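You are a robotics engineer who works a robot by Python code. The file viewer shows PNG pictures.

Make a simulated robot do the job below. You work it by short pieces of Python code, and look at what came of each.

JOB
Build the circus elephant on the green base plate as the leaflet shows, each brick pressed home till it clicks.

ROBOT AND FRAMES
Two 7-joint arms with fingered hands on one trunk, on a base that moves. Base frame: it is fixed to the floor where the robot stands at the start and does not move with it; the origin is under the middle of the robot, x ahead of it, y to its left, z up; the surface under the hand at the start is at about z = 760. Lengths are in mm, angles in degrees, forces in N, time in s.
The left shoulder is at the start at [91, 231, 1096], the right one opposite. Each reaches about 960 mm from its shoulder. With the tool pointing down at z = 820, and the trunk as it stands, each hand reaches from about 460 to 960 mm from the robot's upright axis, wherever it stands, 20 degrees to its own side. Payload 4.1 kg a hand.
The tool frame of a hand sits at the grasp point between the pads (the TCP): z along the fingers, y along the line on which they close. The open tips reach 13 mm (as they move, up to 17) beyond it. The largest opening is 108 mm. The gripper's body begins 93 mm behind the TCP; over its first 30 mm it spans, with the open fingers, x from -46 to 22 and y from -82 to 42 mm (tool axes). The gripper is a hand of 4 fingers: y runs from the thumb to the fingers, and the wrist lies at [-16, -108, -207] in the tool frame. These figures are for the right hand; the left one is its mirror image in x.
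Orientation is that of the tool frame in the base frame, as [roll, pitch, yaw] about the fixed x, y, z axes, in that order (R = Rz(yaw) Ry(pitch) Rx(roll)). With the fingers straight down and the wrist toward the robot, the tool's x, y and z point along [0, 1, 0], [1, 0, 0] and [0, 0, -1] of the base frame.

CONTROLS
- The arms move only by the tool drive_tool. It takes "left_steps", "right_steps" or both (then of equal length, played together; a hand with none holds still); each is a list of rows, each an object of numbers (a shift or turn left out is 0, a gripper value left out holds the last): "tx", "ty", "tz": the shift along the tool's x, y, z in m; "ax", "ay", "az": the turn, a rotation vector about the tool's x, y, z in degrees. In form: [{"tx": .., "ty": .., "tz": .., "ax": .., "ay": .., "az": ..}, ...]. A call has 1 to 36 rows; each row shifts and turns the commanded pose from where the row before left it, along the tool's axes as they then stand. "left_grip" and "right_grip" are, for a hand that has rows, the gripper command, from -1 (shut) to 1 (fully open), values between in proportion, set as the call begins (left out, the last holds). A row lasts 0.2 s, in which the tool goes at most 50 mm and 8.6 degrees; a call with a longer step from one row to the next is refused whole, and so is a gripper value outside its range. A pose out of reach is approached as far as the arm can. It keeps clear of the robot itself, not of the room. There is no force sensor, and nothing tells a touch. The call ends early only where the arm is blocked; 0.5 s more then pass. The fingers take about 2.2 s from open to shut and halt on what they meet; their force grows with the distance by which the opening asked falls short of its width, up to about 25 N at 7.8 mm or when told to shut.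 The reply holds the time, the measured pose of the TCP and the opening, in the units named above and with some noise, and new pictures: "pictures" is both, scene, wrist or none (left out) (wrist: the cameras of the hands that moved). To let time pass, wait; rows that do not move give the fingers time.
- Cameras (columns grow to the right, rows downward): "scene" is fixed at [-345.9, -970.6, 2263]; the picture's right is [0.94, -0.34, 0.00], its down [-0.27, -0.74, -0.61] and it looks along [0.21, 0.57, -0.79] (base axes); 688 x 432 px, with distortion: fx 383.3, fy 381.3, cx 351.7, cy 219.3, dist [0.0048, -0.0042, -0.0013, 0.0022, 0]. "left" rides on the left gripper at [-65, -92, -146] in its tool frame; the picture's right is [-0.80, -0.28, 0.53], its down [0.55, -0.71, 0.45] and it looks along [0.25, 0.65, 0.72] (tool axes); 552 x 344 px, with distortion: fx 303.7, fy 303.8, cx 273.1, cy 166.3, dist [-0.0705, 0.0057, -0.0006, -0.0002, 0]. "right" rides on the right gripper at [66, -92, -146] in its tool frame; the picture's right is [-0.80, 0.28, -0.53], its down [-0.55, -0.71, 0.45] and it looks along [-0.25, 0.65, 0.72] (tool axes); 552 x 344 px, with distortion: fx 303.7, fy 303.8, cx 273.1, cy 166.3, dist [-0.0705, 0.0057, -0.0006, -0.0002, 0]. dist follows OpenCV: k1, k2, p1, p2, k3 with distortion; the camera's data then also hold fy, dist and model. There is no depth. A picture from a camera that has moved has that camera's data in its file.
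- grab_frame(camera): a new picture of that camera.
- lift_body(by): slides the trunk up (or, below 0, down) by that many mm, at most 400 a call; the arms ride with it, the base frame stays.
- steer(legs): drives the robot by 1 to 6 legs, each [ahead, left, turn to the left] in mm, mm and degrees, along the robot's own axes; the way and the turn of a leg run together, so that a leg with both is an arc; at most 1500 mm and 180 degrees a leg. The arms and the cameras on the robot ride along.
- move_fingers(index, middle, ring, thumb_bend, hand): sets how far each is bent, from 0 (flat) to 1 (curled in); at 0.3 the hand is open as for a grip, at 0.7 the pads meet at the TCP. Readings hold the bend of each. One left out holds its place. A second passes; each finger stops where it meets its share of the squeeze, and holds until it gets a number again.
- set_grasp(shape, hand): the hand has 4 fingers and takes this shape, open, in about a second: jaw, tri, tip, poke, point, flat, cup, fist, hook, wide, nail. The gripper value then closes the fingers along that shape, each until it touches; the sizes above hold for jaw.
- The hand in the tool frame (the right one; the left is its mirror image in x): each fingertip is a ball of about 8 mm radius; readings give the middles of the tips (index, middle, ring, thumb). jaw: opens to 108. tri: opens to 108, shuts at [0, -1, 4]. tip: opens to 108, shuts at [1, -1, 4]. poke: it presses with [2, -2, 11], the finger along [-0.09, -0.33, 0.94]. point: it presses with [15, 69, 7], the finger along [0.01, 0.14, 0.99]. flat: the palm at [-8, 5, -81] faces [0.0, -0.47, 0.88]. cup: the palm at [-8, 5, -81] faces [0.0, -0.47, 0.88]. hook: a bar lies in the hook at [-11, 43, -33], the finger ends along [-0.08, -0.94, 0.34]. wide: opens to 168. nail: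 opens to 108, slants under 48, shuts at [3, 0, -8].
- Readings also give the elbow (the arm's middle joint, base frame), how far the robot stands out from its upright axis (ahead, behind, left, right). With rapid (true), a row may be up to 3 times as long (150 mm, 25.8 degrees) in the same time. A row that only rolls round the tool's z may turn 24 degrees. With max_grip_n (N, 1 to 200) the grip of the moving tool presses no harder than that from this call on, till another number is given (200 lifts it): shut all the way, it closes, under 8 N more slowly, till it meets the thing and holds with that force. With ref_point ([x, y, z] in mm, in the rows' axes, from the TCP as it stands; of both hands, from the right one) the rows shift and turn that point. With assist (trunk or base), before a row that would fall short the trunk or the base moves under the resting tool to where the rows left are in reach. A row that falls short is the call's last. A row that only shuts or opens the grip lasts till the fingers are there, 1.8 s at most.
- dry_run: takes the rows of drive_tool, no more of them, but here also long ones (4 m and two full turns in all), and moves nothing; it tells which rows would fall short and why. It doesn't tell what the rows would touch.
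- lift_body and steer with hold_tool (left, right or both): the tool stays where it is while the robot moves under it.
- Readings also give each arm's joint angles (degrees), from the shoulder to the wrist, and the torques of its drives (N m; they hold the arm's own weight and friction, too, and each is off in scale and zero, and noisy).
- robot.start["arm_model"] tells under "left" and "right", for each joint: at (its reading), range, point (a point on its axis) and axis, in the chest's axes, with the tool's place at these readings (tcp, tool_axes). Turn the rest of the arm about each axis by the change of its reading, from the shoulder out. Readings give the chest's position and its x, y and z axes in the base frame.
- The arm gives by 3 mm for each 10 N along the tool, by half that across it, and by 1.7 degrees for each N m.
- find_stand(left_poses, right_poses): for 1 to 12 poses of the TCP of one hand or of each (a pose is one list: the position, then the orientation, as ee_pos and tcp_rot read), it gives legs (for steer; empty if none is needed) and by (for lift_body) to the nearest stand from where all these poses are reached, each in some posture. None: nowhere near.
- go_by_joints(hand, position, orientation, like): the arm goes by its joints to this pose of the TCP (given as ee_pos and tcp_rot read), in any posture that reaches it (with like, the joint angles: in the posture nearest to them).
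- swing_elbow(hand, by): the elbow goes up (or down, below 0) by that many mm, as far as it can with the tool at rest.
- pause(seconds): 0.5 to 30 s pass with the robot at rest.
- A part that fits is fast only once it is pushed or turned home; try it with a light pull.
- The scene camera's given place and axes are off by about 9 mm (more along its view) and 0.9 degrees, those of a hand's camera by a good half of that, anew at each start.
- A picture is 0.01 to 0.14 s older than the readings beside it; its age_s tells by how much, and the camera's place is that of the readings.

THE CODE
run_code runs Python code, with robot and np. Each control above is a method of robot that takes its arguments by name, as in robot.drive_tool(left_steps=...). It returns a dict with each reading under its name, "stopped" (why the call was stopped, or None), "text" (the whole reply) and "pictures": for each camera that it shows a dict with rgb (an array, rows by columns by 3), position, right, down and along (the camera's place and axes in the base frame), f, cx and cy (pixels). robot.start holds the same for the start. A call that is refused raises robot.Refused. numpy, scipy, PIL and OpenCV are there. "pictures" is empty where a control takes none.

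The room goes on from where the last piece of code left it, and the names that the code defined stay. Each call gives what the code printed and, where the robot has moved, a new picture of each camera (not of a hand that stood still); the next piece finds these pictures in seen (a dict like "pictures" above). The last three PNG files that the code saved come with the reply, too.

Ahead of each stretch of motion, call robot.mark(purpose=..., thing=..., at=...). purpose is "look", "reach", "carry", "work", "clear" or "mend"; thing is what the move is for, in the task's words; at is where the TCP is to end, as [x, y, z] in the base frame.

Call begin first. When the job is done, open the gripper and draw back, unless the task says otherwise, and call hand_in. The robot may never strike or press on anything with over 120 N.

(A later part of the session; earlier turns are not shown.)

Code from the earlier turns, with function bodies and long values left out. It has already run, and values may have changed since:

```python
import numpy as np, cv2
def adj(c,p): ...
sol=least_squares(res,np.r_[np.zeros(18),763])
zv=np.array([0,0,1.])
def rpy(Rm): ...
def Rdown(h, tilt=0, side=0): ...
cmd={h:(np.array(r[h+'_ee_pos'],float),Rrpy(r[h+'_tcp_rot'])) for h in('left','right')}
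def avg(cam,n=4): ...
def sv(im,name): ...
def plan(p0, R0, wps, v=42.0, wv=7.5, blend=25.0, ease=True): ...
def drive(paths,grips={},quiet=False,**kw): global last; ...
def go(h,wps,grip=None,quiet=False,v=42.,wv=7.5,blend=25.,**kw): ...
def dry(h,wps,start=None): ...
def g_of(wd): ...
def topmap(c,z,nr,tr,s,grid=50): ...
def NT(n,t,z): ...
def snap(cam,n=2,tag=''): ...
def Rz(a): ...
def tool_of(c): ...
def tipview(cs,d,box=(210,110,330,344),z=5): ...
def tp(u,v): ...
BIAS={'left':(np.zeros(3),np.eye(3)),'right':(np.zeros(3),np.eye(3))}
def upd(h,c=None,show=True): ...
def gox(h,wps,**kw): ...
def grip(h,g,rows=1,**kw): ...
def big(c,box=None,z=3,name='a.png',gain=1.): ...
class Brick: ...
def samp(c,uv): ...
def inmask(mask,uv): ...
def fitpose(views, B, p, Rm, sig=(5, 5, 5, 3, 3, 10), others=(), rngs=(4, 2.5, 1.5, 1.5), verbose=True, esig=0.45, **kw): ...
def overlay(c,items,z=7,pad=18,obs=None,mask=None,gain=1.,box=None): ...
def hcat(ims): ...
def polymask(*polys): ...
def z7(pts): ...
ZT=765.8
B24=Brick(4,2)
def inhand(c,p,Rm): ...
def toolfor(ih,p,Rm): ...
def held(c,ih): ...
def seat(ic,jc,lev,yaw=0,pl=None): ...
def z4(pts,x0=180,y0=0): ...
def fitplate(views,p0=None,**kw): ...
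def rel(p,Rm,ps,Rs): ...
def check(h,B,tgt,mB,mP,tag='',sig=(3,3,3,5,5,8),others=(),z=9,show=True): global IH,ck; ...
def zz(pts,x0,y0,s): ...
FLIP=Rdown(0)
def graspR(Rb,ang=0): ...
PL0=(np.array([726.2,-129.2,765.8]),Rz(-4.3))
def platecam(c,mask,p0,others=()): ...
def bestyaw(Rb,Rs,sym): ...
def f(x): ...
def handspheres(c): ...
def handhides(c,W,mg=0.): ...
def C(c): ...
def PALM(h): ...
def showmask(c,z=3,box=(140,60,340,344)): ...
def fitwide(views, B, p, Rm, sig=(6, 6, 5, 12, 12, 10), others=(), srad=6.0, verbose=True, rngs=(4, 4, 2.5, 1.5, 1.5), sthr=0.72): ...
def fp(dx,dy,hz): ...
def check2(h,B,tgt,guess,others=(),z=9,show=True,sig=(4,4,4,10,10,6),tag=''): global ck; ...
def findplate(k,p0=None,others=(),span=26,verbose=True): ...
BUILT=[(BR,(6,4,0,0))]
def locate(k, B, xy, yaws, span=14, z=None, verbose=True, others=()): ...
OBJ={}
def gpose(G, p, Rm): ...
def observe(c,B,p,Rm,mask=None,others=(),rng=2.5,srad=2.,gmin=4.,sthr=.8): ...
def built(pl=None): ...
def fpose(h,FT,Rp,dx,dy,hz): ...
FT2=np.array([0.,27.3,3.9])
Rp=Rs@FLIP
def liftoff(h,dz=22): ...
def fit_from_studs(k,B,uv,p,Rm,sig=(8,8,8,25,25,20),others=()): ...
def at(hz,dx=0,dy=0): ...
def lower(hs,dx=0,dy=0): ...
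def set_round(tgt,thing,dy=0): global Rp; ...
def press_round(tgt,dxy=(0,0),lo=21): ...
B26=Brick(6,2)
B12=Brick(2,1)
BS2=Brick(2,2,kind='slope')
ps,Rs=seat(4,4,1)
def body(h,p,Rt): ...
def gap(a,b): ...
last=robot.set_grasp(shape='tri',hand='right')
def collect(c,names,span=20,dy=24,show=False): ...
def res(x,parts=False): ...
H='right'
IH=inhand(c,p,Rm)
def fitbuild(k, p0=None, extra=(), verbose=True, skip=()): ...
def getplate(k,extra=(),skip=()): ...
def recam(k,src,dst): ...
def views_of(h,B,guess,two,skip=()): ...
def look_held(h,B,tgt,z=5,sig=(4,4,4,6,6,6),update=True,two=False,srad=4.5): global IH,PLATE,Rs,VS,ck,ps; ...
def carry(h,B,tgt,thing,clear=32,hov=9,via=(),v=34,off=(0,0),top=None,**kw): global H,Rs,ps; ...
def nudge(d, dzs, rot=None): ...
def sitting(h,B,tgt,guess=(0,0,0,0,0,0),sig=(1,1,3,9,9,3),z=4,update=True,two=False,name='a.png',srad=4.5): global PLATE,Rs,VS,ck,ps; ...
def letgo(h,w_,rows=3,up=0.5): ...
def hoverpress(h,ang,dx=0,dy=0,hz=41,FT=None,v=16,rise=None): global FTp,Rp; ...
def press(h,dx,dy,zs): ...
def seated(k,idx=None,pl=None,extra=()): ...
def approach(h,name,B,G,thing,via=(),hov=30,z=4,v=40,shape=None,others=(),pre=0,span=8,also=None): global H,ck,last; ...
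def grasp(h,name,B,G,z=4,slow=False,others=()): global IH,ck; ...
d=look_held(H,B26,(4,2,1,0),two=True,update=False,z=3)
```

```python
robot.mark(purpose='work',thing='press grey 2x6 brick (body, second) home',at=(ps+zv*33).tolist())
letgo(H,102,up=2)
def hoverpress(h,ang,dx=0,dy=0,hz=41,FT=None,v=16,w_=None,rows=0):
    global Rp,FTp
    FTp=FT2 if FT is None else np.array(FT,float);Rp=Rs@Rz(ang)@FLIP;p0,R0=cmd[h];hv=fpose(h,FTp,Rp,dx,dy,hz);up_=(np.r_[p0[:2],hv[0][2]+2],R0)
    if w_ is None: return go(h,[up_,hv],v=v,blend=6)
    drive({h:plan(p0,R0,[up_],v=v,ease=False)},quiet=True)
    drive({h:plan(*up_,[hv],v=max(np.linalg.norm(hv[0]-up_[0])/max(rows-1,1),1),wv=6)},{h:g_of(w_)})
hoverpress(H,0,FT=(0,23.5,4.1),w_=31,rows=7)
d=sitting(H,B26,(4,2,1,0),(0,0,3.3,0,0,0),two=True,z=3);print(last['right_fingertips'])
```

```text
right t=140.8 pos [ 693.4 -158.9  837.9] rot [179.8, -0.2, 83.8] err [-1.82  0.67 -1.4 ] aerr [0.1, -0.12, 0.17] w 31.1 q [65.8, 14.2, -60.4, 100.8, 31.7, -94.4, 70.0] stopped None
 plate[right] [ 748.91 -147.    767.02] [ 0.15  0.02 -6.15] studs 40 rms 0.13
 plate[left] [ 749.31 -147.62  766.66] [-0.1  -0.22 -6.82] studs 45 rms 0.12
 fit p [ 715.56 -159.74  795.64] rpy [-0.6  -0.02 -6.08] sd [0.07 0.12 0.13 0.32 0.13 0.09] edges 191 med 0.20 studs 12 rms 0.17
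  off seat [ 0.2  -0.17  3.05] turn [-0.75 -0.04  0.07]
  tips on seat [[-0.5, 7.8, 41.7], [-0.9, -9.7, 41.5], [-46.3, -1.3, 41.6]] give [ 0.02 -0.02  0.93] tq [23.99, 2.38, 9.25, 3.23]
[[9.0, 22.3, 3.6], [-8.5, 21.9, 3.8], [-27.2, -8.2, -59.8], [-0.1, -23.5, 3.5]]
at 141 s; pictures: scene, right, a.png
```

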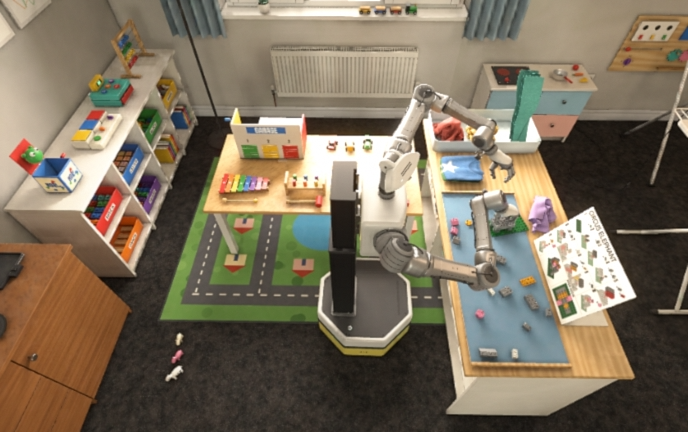

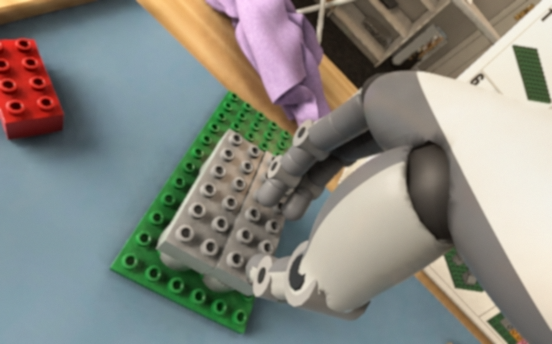

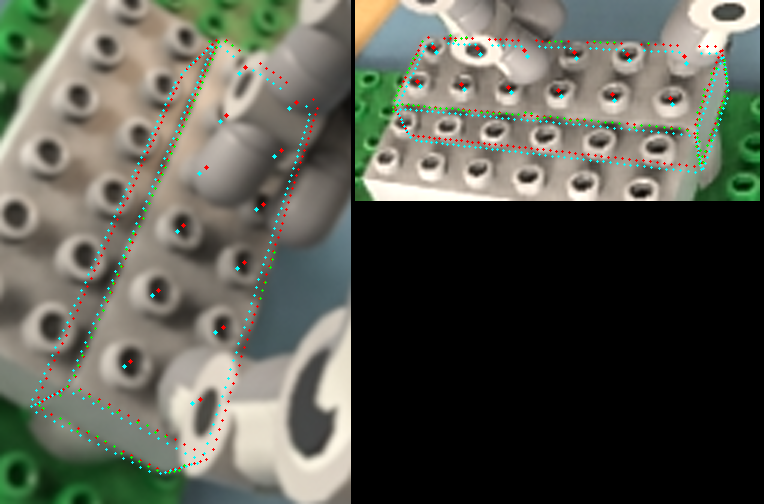

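```python
FTp=np.array([0,22.5,3.9])
drive({H:[fpose(H,FTp,Rp,x,0,z) for x,z in((7,40),(14,38),(16,35),(16,31),(16,27),(16,23),(16,19),(16,16),(16,14),(16,14))]})
d=sitting(H,B26,(4,2,1,0),(0,0,.3,0,0,0),two=True,z=3,update=False);print(last['right_fingertips'])
```

```text
right t=143.2 pos [ 709.7 -159.   824.7] rot [179.5, -0.1, 83.7] err [-1.88  1.12 12.67] aerr [0.03, -0.78, -0.09] w 32.3 q [65.8, 12.9, -61.2, 96.0, 30.6, -91.1, 68.4] stopped None
 plate[right] [ 749.74 -146.9   767.3 ] [ 0.25  0.12 -6.21] studs 38 rms 0.15
 plate[left] [ 748.7  -148.52  766.54] [-0.03 -0.21 -6.85] studs 45 rms 0.11
 fit p [ 716.   -159.27  793.36] rpy [-0.42  0.28 -5.63] sd [0.08 0.18 0.2  0.43 0.21 0.12] edges 172 med 0.20 studs 7 rms 0.14
  off seat [-0.26  0.16  0.46] turn [-0.67  0.17  0.58]
  tips on seat [[13.9, 9.5, 28.2], [15.4, -8.7, 28.7], [-30.0, -1.2, 29.7]] give [ 0.85  0.56 14.66] tq [7.93, 1.34, -1.24, -1.51]
[[9.0, 20.5, 4.2], [-9.2, 22.0, 3.8], [-26.4, -8.7, -58.4], [-1.7, -23.4, 2.3]]
at 143 s; pictures: scene, right, a.png
```

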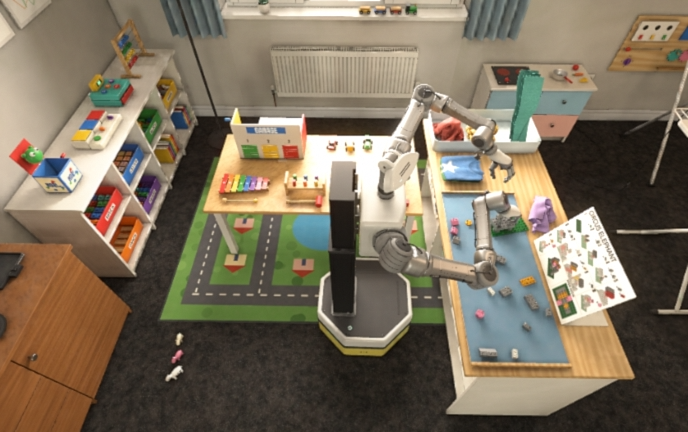

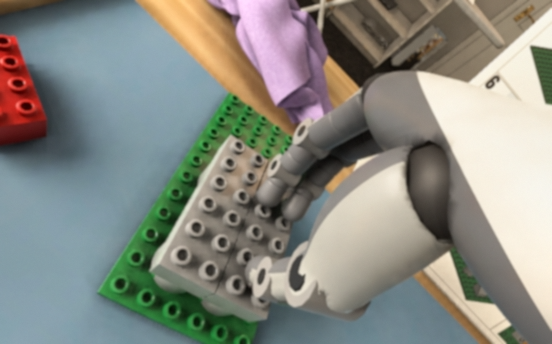

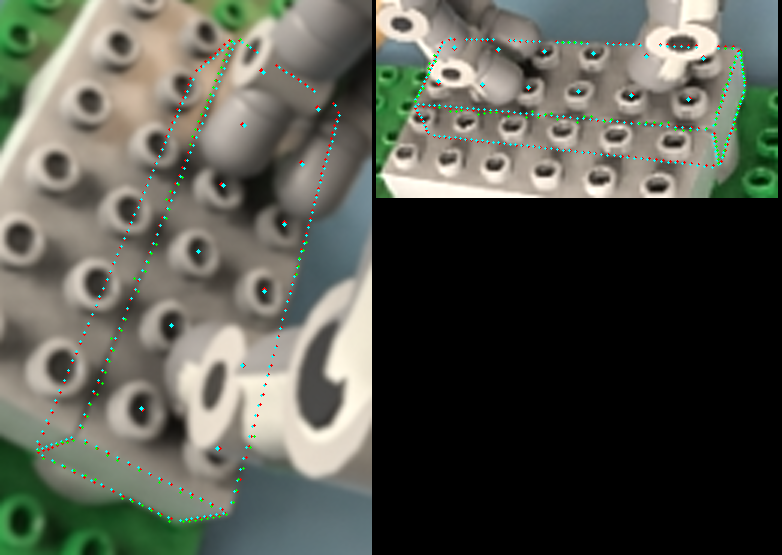

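```python
drive({H:[fpose(H,FTp,Rp,16,0,z) for z in(12.5,12,15,19,23,27,31,38,52)]},quiet=True)
BUILT.append((B26,(4,2,1,0)))
G12=dict(ang=90,pt=(0,0,12),at=(0,1.2,3.8),open=28,close=1,force=8)
print(rpy(gpose(G12,*OBJ['g12a'])[1]),rpy(gpose(dict(G12,ang=-90),*OBJ['g12b'])[1]))
e=approach('right','g12a',B12,G12,'grey 1x2 brick (trunk, lower)',via=[(NT(715,-20,865),Rdown(0))],hov=40,z=5)
cw=snap('left',tag='wait');kw=C(cw);PLATE=getplate(kw);seated(kw,pl=PLATE);print('plate moved',PLATE[0]-PL0[0])
sv(big(cw,(380,80,552,230),6,None,.9),'b.png')
```

```text
[180.     0.   112.81] [180.     0.    59.82]
right t=149.8 pos [ 534.1 -629.8  822.4] rot [-179.6, 0.0, 112.9] err [-1.61 -2.08 -0.73] aerr [0.01, 0.14, 0.29] w 27.6 q [37.6, 70.4, -30.8, 106.3, 83.4, -62.8, -7.6] stopped None
 coarse 0.61 534.6548957196399 -626.0764785833203 -67.19467874782349
 fit p [ 534.58 -625.98  765.74] rpy [ -0.02   0.05 -66.65] sd [0.34 0.1  0.57 0.19 0.19 0.42] edges 60 med 0.10 studs 2 rms 0.03
  moved from guess [ 0.43  0.1  -0.06] 0.5
 plate[left] [ 749.46 -148.59  766.89] [ 0.15  0.02 -6.62] studs 0 rms 0.00
 plate[left] [ 753.2  -148.43  768.12] [-0.12 -0.2  -6.82] studs 57 rms 0.12
   brick (6, 4, 0, 0) dz 0.63 +- 0.27 tilt [-1.55  0.71] studs 0 edges 26
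   brick (2, 4, 0, 0) dz 0.82 +- 0.24 tilt [-2.05  0.62] studs 0 edges 40
   brick (2, 2, 0, 0) dz 0.47 +- 0.39 tilt [-0.01 -1.68] studs 0 edges 22
   brick (4, 4, 1, 180) dz -0.02 +- 0.08 tilt [-0.29 -0.05] studs 12 edges 173
   brick (4, 2, 1, 0) dz -0.01 +- 0.08 tilt [0.04 0.2 ] studs 12 edges 101
plate moved [ 27.   -19.23   2.32]
at 150 s; pictures: scene, right, a.png, b.png
```

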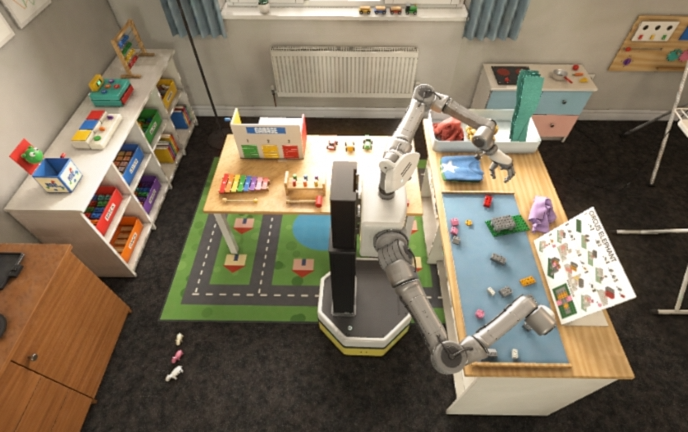

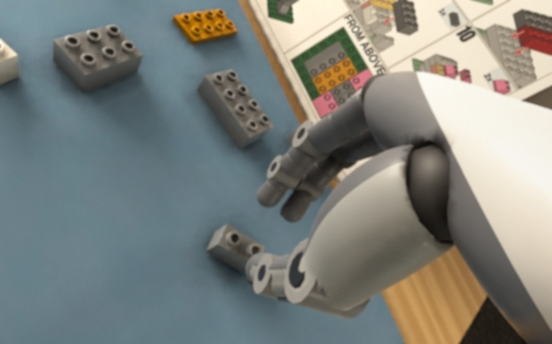

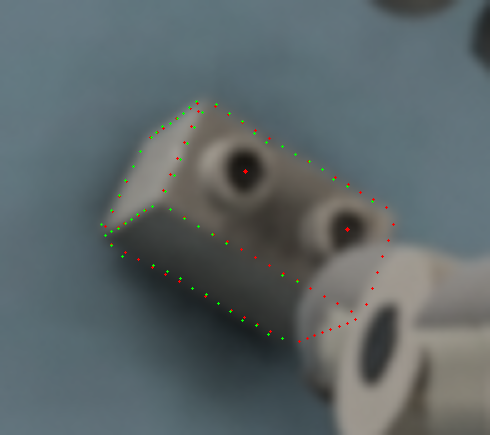

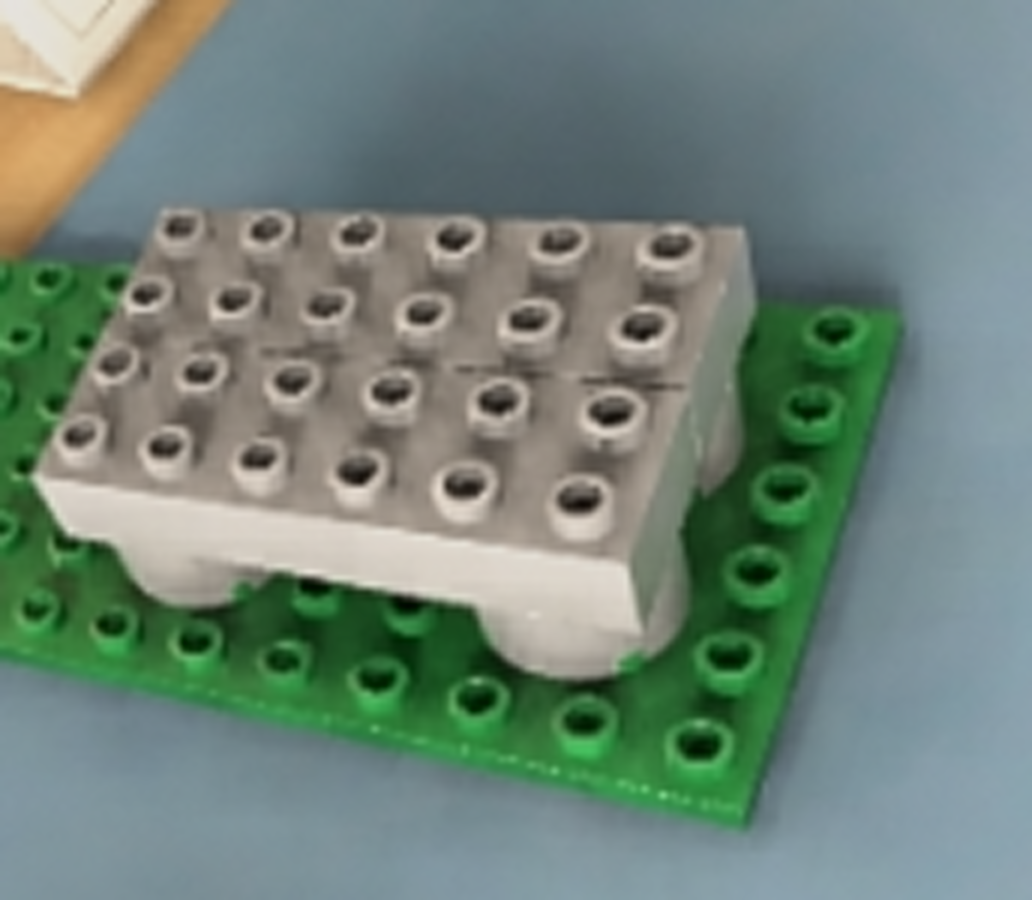

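```python
cs=adj(avg('scene',8),sol.x[:6])
sv(np.hstack([topmap(cs,778,(450,610),(-20,180),4,50)]),'a.png')
ps,Rs=seat(10,3,0)
GS=dict(ang=-90,pt=(-3,0,12),at=(0,1.3,3.6),open=42,close=16,force=8)
for h,ang,side in(('left',-90,0),('left',-90,15),('left',-90,-15),('left',90,0),('left',90,-20),('left',90,20),('right',90,0),('right',90,15),('right',90,-15)):
    pg,Rg=gpose(dict(GS,ang=ang,side=side),ps,Rs);p0,R0=cmd[h]
    mid=(NT(560,100,860),Rdown(-25)) if h=='left' else (NT(560,-50,860),Rdown(30))
    print(h,ang,side,Rg[:,2],end=' ');dry(h,[mid,(pg+zv*50,Rg),(pg,Rg)])
```

```text
left -90 0 [ 0. -0. -1.] 7 left hand would fall short: row 5, 6, 7 (row 5: joint 7 at its end (1 is at the shoulder); short by 12.0 mm and 4.0 degrees; another posture of the arm reaches the last pose; with assist the robot looks for a place from which the rows are in reach)
left -90 15 [ 0.26 -0.03 -0.97] 7 every row is in reach
left -90 -15 [-0.25  0.03 -0.97] 7 left hand would fall short: row 5, 6, 7 (row 5: joint 7 at its end (1 is at the shoulder); short by 28.0 mm and 8.0 degrees; another posture of the arm reaches the last pose; with assist the robot looks for a place from which the rows are in reach)
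left 90 0 [ 0. -0. -1.] 9 every row is in reach
left 90 -20 [ 0.34 -0.04 -0.94] 9 every row is in reach
left 90 20 [-0.34  0.04 -0.94] 9 left hand would fall short: row 9 (row 9: joint 4, 6 at its end (1 is at the shoulder); short by 44.0 mm and 7.0 degrees; no clear posture reaches the last pose from here; it does with the base 100.0 mm ahead and 0.0 to the left; it does with the tool turned by [-4.0, -30.0, 0.0] degrees about the base axes; with assist the robot looks for a place from which the rows are in reach)
right 90 0 [ 0. -0. -1.] 9 right hand would fall short: row 9 (row 9: the arm is stretched; short by 26.0 mm and 2.0 degrees; no clear posture reaches the last pose from here; it does with the base 100.0 mm ahead and 0.0 to the left; it does with the tool turned by [-3.0, -30.0, 0.0] degrees about the base axes; with assist the robot looks for a place from which the rows are in reach)
right 90 15 [-0.25  0.03 -0.97] 9 right hand would fall short: row 8, 9 (row 8: the arm is stretched; short by 15.0 mm and 2.0 degrees; no clear posture reaches the last pose from here; it does with the base 200.0 mm ahead and 0.0 to the left; with assist the robot looks for a place from which the rows are in reach)
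right 90 -15 [ 0.26 -0.03 -0.97] 9 every row is in reach
at 150 s; pictures: scene, a.png
```

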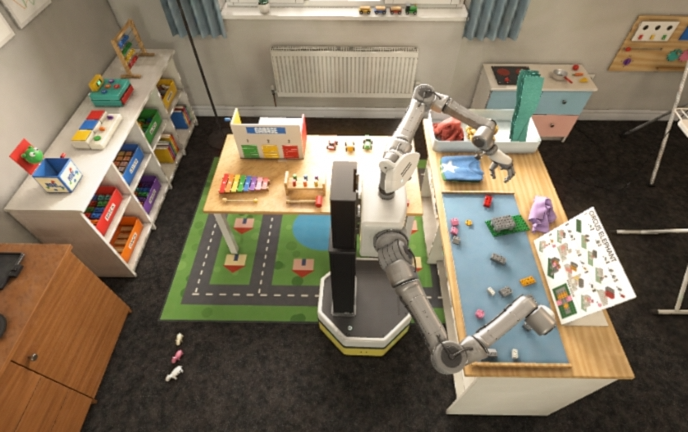

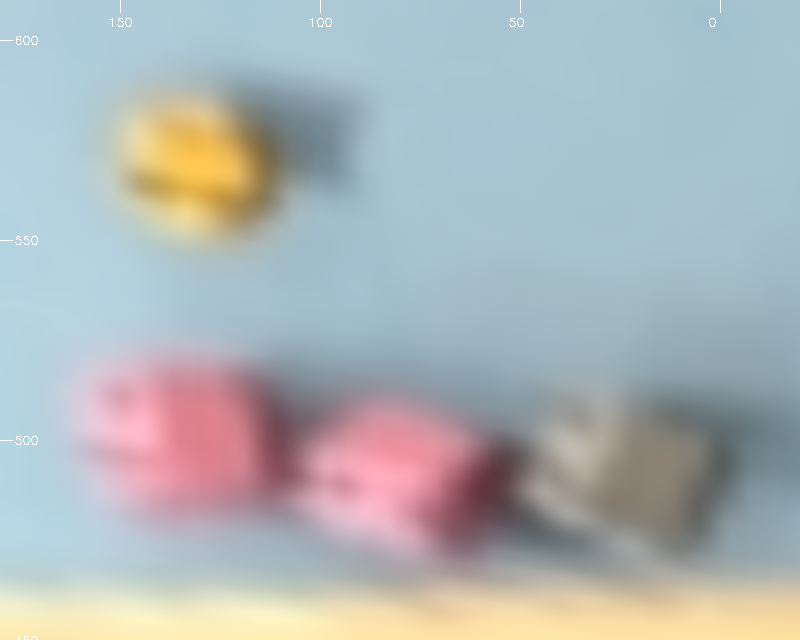

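```python
OBJ['gs']=(NT(492,22,ZT),Rz(-125));GS=dict(ang=90,pt=(-3,0,12),at=(0.3,1.3,3.6),open=42,close=16,force=8)
H='left';BIAS['left']=(np.array([-.5,1.5,.5]),BIAS['left'][1])
pg,Rg=gpose(GS,*OBJ['gs']);pp,Rpp=gpose(GS,*seat(10,3,0))
t=dry(H,[(NT(590,150,880),Rdown(-35)),(pg+zv*50,Rg),(pg,Rg),(pg+zv*70,Rg),(pp+zv*70,Rpp),(pp,Rpp)])
if 'every row' in t:
    robot.mark(purpose='reach',thing='grey 2x2 slope (trunk tip)',at=pg.tolist())
    gox(H,[(NT(590,150,880),Rdown(-35)),(pg+zv*50,Rg)],v=40,blend=40)
    last=robot.set_grasp(shape='tip',hand=H)
    c=snap(H,tag='pre gs');upd(H,c);cpregs=c
    big(c,(180,130,420,344),4)
```

```text
12 every row is in reach
left t=152.3 pos [ 469.  -151.2  830.6] rot [179.9, 0.2, 55.0] err [ 0.    0.67 -0.3 ] aerr [0.09, -0.08, 0.26] w 37.3 q [92.4, 46.6, -85.2, 140.0, -127.9, 82.6, -75.5] stopped None
 true left [ 468.14 -150.79  830.89] [179.84   0.24  54.85] bias [-0.86  1.09 -0.01] [ 0.02 -0.11  0.11]
at 154 s; pictures: scene, left, a.png
```

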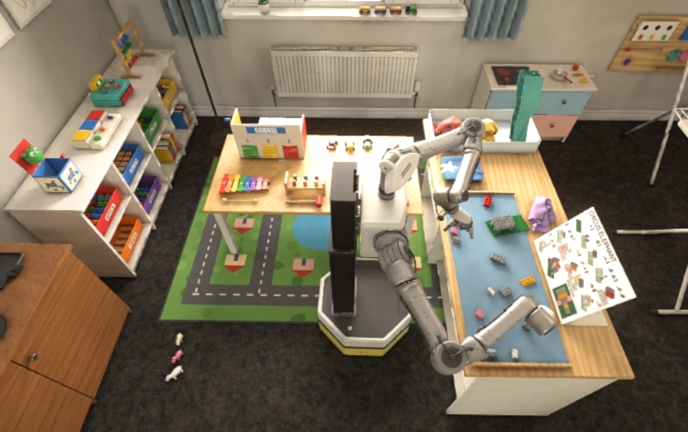

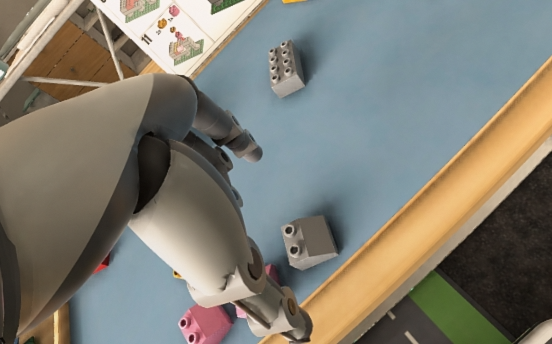

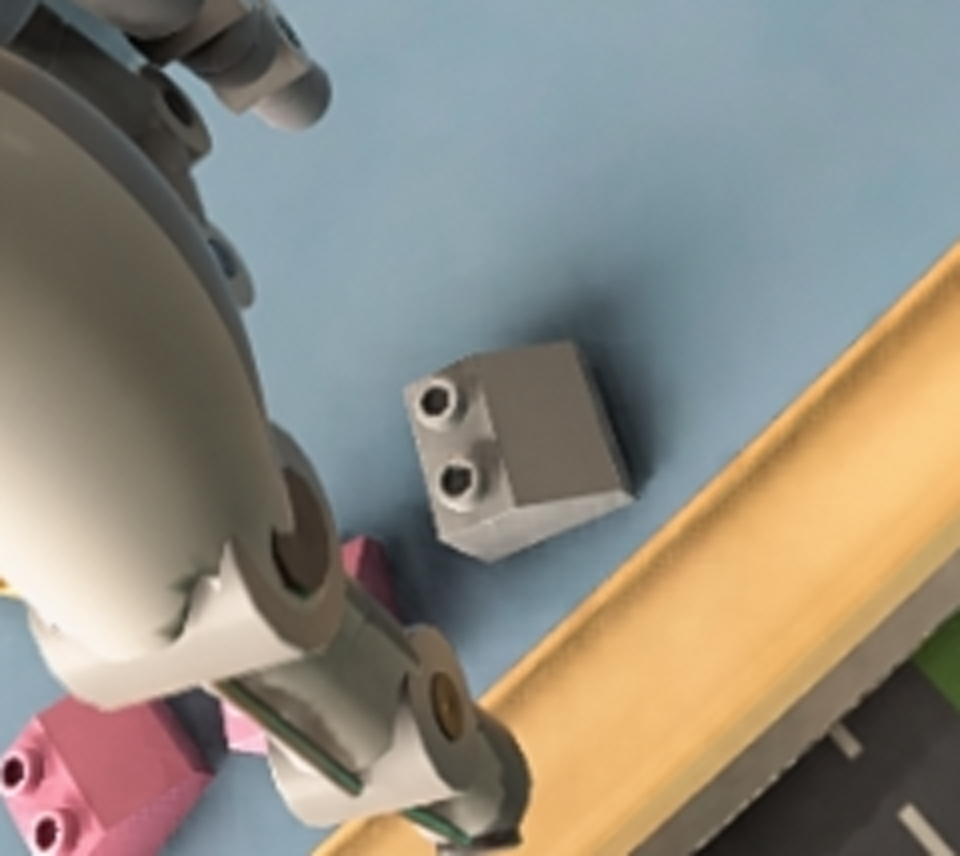

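```python
k=C(cpregs)
for lip in(2,3,3.6,4.4,5.2):
    B=Brick(2,2,kind='slope',lip=lip);p,Rm=locate(k,B,OBJ['gs'][0],np.arange(-150,-105,2),span=12,verbose=False);print(lip,p,rpy(Rm),round(fitpose.cost,1),len(fitpose.obs[0][0][0]))
OBJ['gs']=locate(k,BS2,OBJ['gs'][0],np.arange(-150,-105,2),span=12)
sv(overlay(k,[(BS2,*OBJ['gs'])],z=8,obs=fitpose.obs[0],pad=12),'a.png')
```

```text
2 [ 471.3  -151.18  766.35] [   0.04   -0.15 -130.45] 21.5 100
3 [ 471.58 -151.15  765.98] [   0.01   -0.09 -130.26] 29.5 106
3.6 [ 471.79 -151.13  765.7 ] [   0.01   -0.06 -130.29] 26.9 108
4.4 [ 471.82 -151.12  765.65] [   0.01   -0.06 -130.34] 19.9 106
5.2 [ 471.75 -151.12  765.74] [   0.02   -0.08 -130.4 ] 13.9 106
 coarse 0.61 471.5149097314384 -150.82985446113742 -132
 fit p [ 471.79 -151.13  765.7 ] rpy [   0.01   -0.06 -130.29] sd [0.25 0.05 0.41 0.18 0.18 0.28] edges 108 med 0.19 studs 2 rms 0.13
at 154 s; pictures: a.png
```

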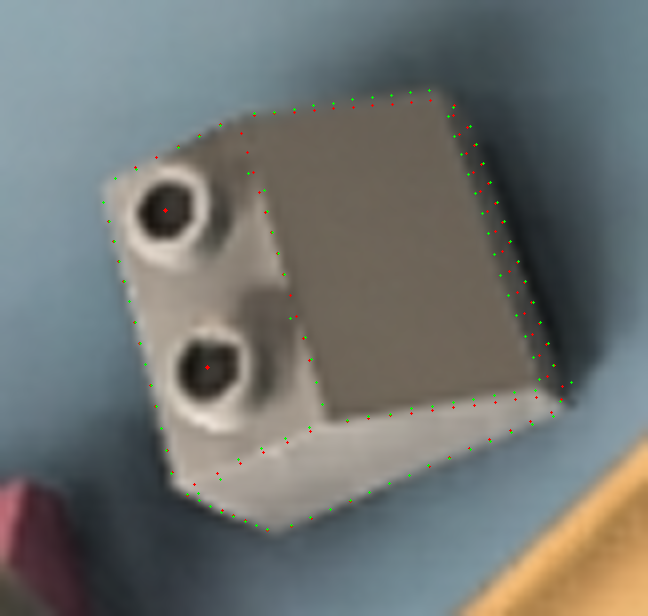

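```python
BS2=Brick(2,2,kind='slope',lip=5.4);BS4=Brick(2,4,kind='slope',lip=5.4)
OBJ['gs']=locate(k,BS2,OBJ['gs'][0],np.arange(-136,-124,2),span=5)
GS=dict(ang=90,pt=(-3.5,0,11.5),at=(0.3,1.3,3.6),open=44,close=17,force=8)
grasp(H,'gs',BS2,GS,z=6,slow=True);print((np.array(last['left_fingertips'])-IH[0])@IH[1])
```

```text
coarse 0.62 471.7883780100416 -151.12703432050074 -130
 fit p [ 471.7  -151.13  765.79] rpy [   0.02   -0.09 -130.42] sd [0.23 0.05 0.38 0.17 0.18 0.25] edges 106 med 0.14 studs 2 rms 0.11
left t=158.7 pos [ 472.8 -147.9  781.3] rot [-179.8, 0.0, 49.7] err [-0.86  1.01  0.4 ] aerr [0.23, -0.0, 0.23] w 47.0 q [87.0, 46.7, -90.2, 138.8, -137.1, 77.6, -80.0] stopped None
 grip left 160.0 w 27.6 [[-1.6, 21.2, 4.0], [8.7, -3.7, -56.5], [27.0, -7.8, -64.8], [1.3, -22.1, 3.6]] None
 fit p [ 471.85 -153.23  765.81] rpy [   0.43   -1.87 -131.66] sd [0.44 0.14 0.55 0.52 0.46 0.37] edges 64 med 0.21 studs 2 rms 0.06
  in hand [-4.59  2.25 15.53] [-179.58    1.9  -178.72] brick moved [ 0.15 -2.11  0.02] [-1.61  0.85 -1.23]
[[ -3.03  18.97  11.49]
 [-10.76  -5.72  72.47]
 [-28.68 -10.16  81.4 ]
 [ -4.95 -24.38  12.28]]
at 160 s; pictures: scene, left, b.png
```

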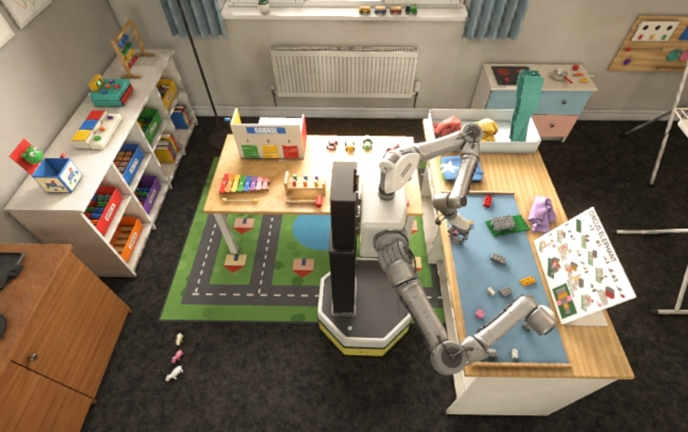

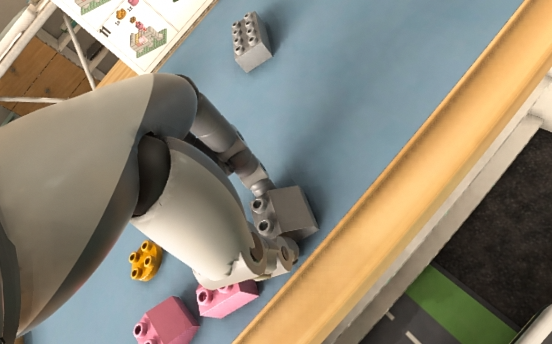

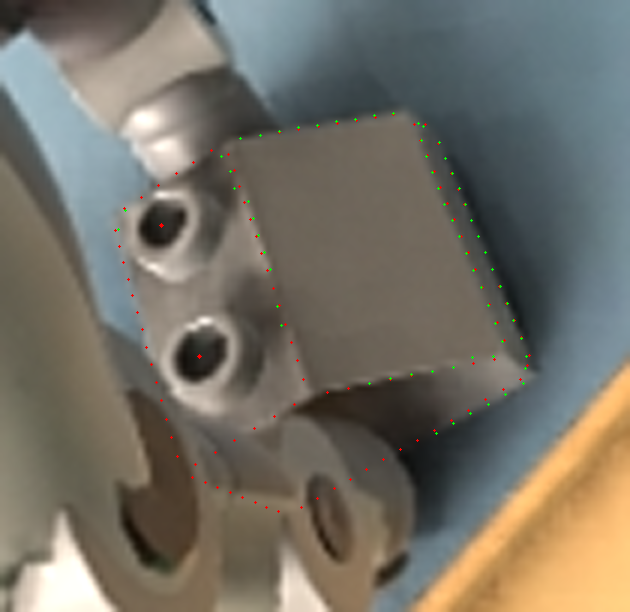

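```python
d=carry('left',BS2,(10,3,0,0),'grey 2x2 slope (trunk tip)',clear=72,hov=10,top=56,z=6)
print((np.array(last['left_fingertips'])-IH[0])@IH[1])
```

```text
left t=166.0 pos [ 811.6 -158.2  800.4] rot [-179.5, -1.9, 174.2] err [-1.52  0.37  0.19] aerr [0.14, 0.01, -0.09] w 28.7 q [89.9, 22.1, -93.7, 33.3, -97.6, 105.0, -50.3] stopped None
 plate[left] [ 753.14 -146.76  766.69] [ 0.09  0.08 -6.72] studs 17 rms 0.12
 fit p [ 816.15 -154.89  784.47] rpy [-0.07  2.1  -7.09] sd [0.18 0.43 0.53 0.44 0.49 0.34] edges 65 med 0.25 studs 2 rms 0.04
  in hand [-3.79  2.8  16.71] [-179.78   -0.17 -178.6 ] w 28.7 give [0.26 0.42 0.89]
  off seat [-0.49 -0.67 11.46] turn [-0.15  2.03 -0.37]
[[ -4.36  17.74  12.62]
 [-12.66  -5.73  79.59]
 [-30.52  -8.64  87.84]
 [ -4.51 -24.97  13.2 ]]
at 166 s; pictures: scene, left, a.png
```

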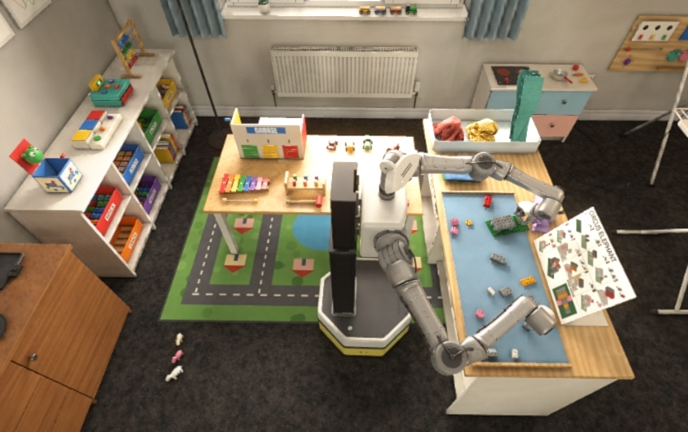

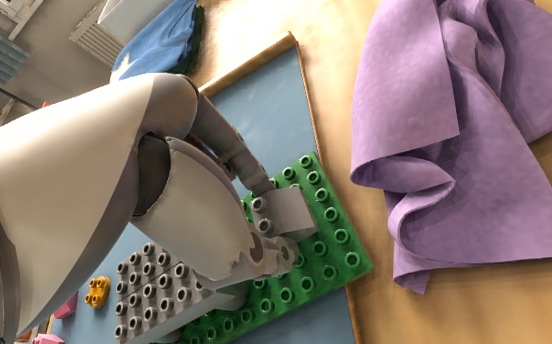

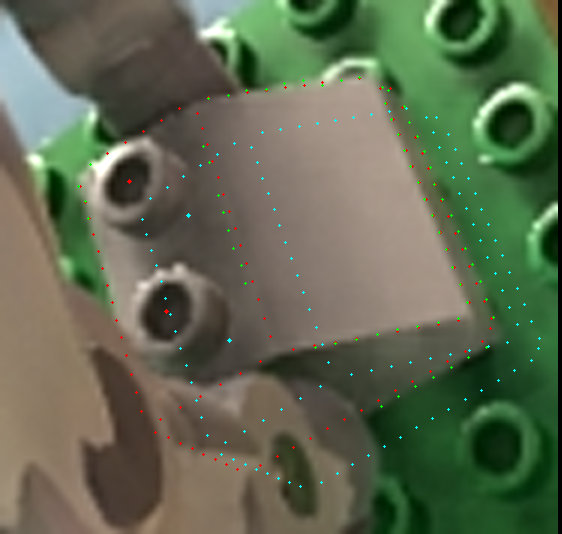

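```python
import inspect
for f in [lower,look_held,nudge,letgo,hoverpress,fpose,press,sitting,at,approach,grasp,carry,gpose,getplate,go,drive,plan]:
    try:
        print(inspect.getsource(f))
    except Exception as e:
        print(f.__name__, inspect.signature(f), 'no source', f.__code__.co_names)
print(H, PLATE, ps, BIAS)
```

```text
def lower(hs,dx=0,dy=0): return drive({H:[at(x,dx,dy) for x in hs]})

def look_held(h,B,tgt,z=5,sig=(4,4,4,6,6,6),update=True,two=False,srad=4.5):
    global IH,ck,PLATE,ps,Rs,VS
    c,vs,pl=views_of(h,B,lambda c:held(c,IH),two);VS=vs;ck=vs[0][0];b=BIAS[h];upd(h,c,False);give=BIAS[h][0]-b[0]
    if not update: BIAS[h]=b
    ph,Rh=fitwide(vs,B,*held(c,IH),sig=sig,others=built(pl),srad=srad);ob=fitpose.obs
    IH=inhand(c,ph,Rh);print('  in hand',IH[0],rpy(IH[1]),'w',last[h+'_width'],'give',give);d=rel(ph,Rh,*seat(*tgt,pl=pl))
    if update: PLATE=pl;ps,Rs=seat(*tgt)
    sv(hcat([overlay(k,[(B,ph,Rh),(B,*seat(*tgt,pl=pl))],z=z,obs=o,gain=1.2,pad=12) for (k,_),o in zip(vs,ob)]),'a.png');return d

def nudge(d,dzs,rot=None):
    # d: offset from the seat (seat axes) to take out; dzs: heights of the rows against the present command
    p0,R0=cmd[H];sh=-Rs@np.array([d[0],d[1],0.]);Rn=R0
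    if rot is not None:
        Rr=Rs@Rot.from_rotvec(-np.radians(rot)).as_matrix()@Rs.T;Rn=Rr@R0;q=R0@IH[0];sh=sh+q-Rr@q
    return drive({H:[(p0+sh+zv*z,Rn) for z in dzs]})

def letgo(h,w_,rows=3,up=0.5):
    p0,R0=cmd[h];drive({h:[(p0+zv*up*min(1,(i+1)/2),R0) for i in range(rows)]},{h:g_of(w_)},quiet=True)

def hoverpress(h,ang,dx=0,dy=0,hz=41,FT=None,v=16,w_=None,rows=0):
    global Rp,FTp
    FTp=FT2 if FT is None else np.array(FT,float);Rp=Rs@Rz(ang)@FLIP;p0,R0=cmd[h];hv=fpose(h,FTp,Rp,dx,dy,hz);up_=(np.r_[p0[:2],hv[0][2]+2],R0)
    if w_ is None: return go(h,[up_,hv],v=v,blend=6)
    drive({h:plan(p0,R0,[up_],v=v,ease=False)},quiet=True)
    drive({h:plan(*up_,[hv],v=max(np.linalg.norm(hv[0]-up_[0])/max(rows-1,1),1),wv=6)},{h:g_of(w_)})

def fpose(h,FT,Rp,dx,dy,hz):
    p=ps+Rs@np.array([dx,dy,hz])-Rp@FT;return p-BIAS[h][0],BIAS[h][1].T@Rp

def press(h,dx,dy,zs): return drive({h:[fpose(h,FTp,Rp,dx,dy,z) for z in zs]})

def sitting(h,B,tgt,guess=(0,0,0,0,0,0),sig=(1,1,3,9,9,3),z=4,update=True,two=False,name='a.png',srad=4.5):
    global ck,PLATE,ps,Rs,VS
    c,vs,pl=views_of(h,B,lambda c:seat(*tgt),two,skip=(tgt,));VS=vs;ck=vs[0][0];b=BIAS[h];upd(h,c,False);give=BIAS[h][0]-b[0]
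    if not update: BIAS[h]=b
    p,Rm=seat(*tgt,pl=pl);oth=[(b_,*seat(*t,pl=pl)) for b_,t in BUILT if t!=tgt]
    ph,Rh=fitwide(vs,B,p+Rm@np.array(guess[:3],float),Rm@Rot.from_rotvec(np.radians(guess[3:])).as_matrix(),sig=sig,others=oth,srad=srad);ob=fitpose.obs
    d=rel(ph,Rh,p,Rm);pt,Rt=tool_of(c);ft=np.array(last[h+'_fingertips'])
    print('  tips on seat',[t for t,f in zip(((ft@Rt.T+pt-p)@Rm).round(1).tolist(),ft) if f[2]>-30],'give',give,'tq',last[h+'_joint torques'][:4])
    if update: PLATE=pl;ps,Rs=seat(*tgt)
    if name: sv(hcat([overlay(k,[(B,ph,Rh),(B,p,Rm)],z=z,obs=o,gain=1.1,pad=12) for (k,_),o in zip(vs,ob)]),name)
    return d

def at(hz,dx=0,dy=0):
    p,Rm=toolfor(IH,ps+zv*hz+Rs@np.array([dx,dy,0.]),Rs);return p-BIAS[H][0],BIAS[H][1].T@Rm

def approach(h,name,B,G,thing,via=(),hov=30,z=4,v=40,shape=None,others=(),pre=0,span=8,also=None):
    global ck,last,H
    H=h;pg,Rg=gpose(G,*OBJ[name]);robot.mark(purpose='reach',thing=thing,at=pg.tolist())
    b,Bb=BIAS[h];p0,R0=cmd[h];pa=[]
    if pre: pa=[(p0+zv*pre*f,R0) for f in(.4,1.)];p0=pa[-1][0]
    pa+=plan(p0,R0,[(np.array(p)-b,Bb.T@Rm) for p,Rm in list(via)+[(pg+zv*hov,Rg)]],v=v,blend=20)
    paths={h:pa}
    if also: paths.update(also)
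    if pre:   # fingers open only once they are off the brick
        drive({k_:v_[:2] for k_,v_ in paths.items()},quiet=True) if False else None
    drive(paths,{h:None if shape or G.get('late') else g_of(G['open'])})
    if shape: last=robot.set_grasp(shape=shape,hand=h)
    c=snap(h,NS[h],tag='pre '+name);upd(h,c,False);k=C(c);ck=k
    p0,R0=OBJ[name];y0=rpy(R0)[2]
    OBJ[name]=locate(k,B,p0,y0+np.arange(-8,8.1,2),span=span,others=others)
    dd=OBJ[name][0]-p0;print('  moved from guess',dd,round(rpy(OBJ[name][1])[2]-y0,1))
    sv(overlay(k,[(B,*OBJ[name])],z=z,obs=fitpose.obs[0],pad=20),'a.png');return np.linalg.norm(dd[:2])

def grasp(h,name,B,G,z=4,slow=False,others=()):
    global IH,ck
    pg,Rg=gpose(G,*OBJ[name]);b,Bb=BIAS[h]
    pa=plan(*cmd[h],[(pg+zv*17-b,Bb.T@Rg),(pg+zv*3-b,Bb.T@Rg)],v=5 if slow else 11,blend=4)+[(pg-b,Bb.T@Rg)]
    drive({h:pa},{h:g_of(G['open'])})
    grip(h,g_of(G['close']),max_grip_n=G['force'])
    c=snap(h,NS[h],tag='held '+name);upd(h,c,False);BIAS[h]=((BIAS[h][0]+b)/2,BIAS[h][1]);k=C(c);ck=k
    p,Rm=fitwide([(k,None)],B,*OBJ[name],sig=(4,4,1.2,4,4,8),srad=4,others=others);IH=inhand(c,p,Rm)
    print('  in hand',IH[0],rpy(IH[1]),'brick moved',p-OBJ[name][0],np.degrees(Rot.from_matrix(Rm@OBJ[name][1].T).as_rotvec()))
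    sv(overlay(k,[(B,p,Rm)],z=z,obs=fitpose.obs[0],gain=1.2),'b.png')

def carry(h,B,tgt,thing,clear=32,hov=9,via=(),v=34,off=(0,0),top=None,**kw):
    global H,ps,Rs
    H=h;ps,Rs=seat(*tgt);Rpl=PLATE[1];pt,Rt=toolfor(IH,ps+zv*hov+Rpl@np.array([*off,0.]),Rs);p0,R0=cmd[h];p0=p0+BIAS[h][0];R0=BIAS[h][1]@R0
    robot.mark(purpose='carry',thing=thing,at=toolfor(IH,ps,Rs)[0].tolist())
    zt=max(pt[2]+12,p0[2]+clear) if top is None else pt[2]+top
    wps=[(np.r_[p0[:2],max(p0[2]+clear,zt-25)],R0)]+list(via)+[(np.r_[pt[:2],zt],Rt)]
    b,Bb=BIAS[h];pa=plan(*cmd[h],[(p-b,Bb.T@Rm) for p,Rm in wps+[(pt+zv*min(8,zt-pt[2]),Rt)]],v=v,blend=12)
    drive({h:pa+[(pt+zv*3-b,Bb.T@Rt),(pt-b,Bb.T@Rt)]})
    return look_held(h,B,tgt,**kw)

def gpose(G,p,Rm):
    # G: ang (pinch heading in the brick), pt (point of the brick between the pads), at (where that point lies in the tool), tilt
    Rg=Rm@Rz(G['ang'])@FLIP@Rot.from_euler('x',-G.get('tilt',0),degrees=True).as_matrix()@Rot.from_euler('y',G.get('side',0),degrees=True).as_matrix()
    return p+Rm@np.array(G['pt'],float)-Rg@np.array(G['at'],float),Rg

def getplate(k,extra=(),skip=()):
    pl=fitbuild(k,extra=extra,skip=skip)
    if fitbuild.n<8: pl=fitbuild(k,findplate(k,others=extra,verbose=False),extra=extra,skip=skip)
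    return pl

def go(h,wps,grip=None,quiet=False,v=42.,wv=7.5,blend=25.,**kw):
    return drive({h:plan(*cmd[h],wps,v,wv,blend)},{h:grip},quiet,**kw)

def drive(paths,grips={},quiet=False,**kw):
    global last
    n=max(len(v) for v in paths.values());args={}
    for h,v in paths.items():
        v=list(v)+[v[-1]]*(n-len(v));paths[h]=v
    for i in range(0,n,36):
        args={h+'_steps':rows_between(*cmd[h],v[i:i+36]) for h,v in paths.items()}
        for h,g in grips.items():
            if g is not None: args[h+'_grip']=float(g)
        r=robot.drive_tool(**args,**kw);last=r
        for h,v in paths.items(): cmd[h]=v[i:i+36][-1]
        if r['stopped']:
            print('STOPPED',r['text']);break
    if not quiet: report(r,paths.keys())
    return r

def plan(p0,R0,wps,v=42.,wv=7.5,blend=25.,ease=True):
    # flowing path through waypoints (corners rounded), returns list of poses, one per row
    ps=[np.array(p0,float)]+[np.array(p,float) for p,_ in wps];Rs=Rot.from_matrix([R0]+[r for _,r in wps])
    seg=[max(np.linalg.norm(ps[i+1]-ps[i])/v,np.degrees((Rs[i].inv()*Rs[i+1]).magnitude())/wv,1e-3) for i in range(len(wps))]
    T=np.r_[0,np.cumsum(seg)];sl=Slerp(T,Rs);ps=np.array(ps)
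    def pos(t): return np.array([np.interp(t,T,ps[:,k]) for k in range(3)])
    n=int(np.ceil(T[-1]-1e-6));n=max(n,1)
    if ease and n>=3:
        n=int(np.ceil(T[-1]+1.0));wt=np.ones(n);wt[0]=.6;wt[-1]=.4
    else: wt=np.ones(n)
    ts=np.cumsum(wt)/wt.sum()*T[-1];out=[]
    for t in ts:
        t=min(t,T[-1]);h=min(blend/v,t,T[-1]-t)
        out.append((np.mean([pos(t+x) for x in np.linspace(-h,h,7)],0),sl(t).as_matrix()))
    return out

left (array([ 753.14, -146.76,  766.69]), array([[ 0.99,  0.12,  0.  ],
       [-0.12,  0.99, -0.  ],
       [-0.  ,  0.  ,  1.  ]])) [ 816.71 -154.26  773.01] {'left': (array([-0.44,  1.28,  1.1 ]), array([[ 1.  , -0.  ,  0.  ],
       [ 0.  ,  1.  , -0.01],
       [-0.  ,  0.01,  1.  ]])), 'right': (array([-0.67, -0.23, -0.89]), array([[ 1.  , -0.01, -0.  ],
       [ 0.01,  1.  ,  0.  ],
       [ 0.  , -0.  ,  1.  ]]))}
at 166 s; pictures: none, as the robot has not moved
```

```python
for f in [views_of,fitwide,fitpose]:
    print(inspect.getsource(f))
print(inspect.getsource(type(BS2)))
print(BS2.studs, BS4.studs, B12.studs, B24.studs)
d=look_held('left',BS2,(10,3,0,0))
sv(big(VS[0][0],None,3,None),'b.png')
```

```text
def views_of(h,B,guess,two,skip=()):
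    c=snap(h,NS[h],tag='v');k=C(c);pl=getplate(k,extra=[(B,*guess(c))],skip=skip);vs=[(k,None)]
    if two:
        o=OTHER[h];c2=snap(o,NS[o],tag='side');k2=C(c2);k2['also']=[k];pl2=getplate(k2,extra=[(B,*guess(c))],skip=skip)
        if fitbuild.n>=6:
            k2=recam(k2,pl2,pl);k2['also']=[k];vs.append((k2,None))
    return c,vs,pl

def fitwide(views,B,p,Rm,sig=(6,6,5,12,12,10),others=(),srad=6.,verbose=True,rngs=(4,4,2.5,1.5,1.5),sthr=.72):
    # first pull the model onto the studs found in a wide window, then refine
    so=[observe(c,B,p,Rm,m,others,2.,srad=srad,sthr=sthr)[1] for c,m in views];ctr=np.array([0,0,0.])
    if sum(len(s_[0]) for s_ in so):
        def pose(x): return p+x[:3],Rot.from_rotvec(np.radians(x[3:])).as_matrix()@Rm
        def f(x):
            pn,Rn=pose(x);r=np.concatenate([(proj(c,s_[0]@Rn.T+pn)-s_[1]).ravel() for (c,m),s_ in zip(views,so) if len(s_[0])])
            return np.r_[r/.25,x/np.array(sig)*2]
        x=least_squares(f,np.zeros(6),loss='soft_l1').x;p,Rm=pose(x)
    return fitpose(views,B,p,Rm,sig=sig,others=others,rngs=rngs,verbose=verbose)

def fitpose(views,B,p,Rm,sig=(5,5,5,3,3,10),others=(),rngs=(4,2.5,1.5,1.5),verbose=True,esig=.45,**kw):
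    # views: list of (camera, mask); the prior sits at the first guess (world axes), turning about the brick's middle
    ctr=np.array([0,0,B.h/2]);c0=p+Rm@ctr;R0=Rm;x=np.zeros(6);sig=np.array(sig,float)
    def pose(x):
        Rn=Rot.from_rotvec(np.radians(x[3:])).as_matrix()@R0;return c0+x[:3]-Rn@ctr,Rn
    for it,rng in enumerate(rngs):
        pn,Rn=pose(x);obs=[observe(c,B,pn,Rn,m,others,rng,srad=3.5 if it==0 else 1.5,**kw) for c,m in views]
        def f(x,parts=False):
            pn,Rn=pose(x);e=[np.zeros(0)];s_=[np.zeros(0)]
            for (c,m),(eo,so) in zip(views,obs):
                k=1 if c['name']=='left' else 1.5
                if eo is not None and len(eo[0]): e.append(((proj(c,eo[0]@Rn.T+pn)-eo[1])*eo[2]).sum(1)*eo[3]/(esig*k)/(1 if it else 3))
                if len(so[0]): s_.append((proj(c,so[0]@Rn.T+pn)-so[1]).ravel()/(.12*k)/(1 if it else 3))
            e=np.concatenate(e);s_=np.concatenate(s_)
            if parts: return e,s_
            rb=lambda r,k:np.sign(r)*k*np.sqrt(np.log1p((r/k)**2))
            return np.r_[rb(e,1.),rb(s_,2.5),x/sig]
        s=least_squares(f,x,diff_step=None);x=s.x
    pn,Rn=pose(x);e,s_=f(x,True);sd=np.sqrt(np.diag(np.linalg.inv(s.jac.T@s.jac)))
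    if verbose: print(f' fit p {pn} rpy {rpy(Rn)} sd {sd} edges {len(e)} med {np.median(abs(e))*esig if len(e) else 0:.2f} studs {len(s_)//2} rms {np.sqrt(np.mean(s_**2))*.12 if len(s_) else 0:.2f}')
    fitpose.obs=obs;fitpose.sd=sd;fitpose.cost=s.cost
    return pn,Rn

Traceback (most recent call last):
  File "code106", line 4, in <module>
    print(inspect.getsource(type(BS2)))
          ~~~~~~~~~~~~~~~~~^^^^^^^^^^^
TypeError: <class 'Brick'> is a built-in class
at 166 s; pictures: none, as the robot has not moved
```

```python
print(BS2.studs, BS4.studs, B12.studs, B24.studs, [k for k in vars(BS2)])
d=look_held('left',BS2,(10,3,0,0))
sv(big(VS[0][0],None,3,None),'b.png')
```

```text
[[-8.  -8.  23.2]
 [-8.   8.  23.2]] [[ -8.  -24.   23.2]
 [ -8.   -8.   23.2]
 [ -8.    8.   23.2]
 [ -8.   24.   23.2]] [[-8.   0.  23.2]
 [ 8.   0.  23.2]] [[-24.   -8.   23.2]
 [-24.    8.   23.2]
 [ -8.   -8.   23.2]
 [ -8.    8.   23.2]
 [  8.   -8.   23.2]
 [  8.    8.   23.2]
 [ 24.   -8.   23.2]
 [ 24.    8.   23.2]] ['a', 'b', 'h', 'kind', 'sh', 'X', 'Y', 'studs', 'planes', 'P', 'T', 'N', 'D']
 plate[left] [ 753.11 -146.68  766.69] [ 0.17  0.13 -6.73] studs 17 rms 0.12
 fit p [ 816.14 -154.92  784.52] rpy [-0.05  2.2  -7.07] sd [0.18 0.45 0.55 0.45 0.51 0.35] edges 63 med 0.24 studs 2 rms 0.05
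  in hand [-3.78  2.77 16.65] [-179.77   -0.26 -178.62] w 28.7 give [0. 0. 0.]
  off seat [-0.48 -0.74 11.58] turn [-0.22  2.07 -0.34]
at 166 s; pictures: a.png, b.png
```

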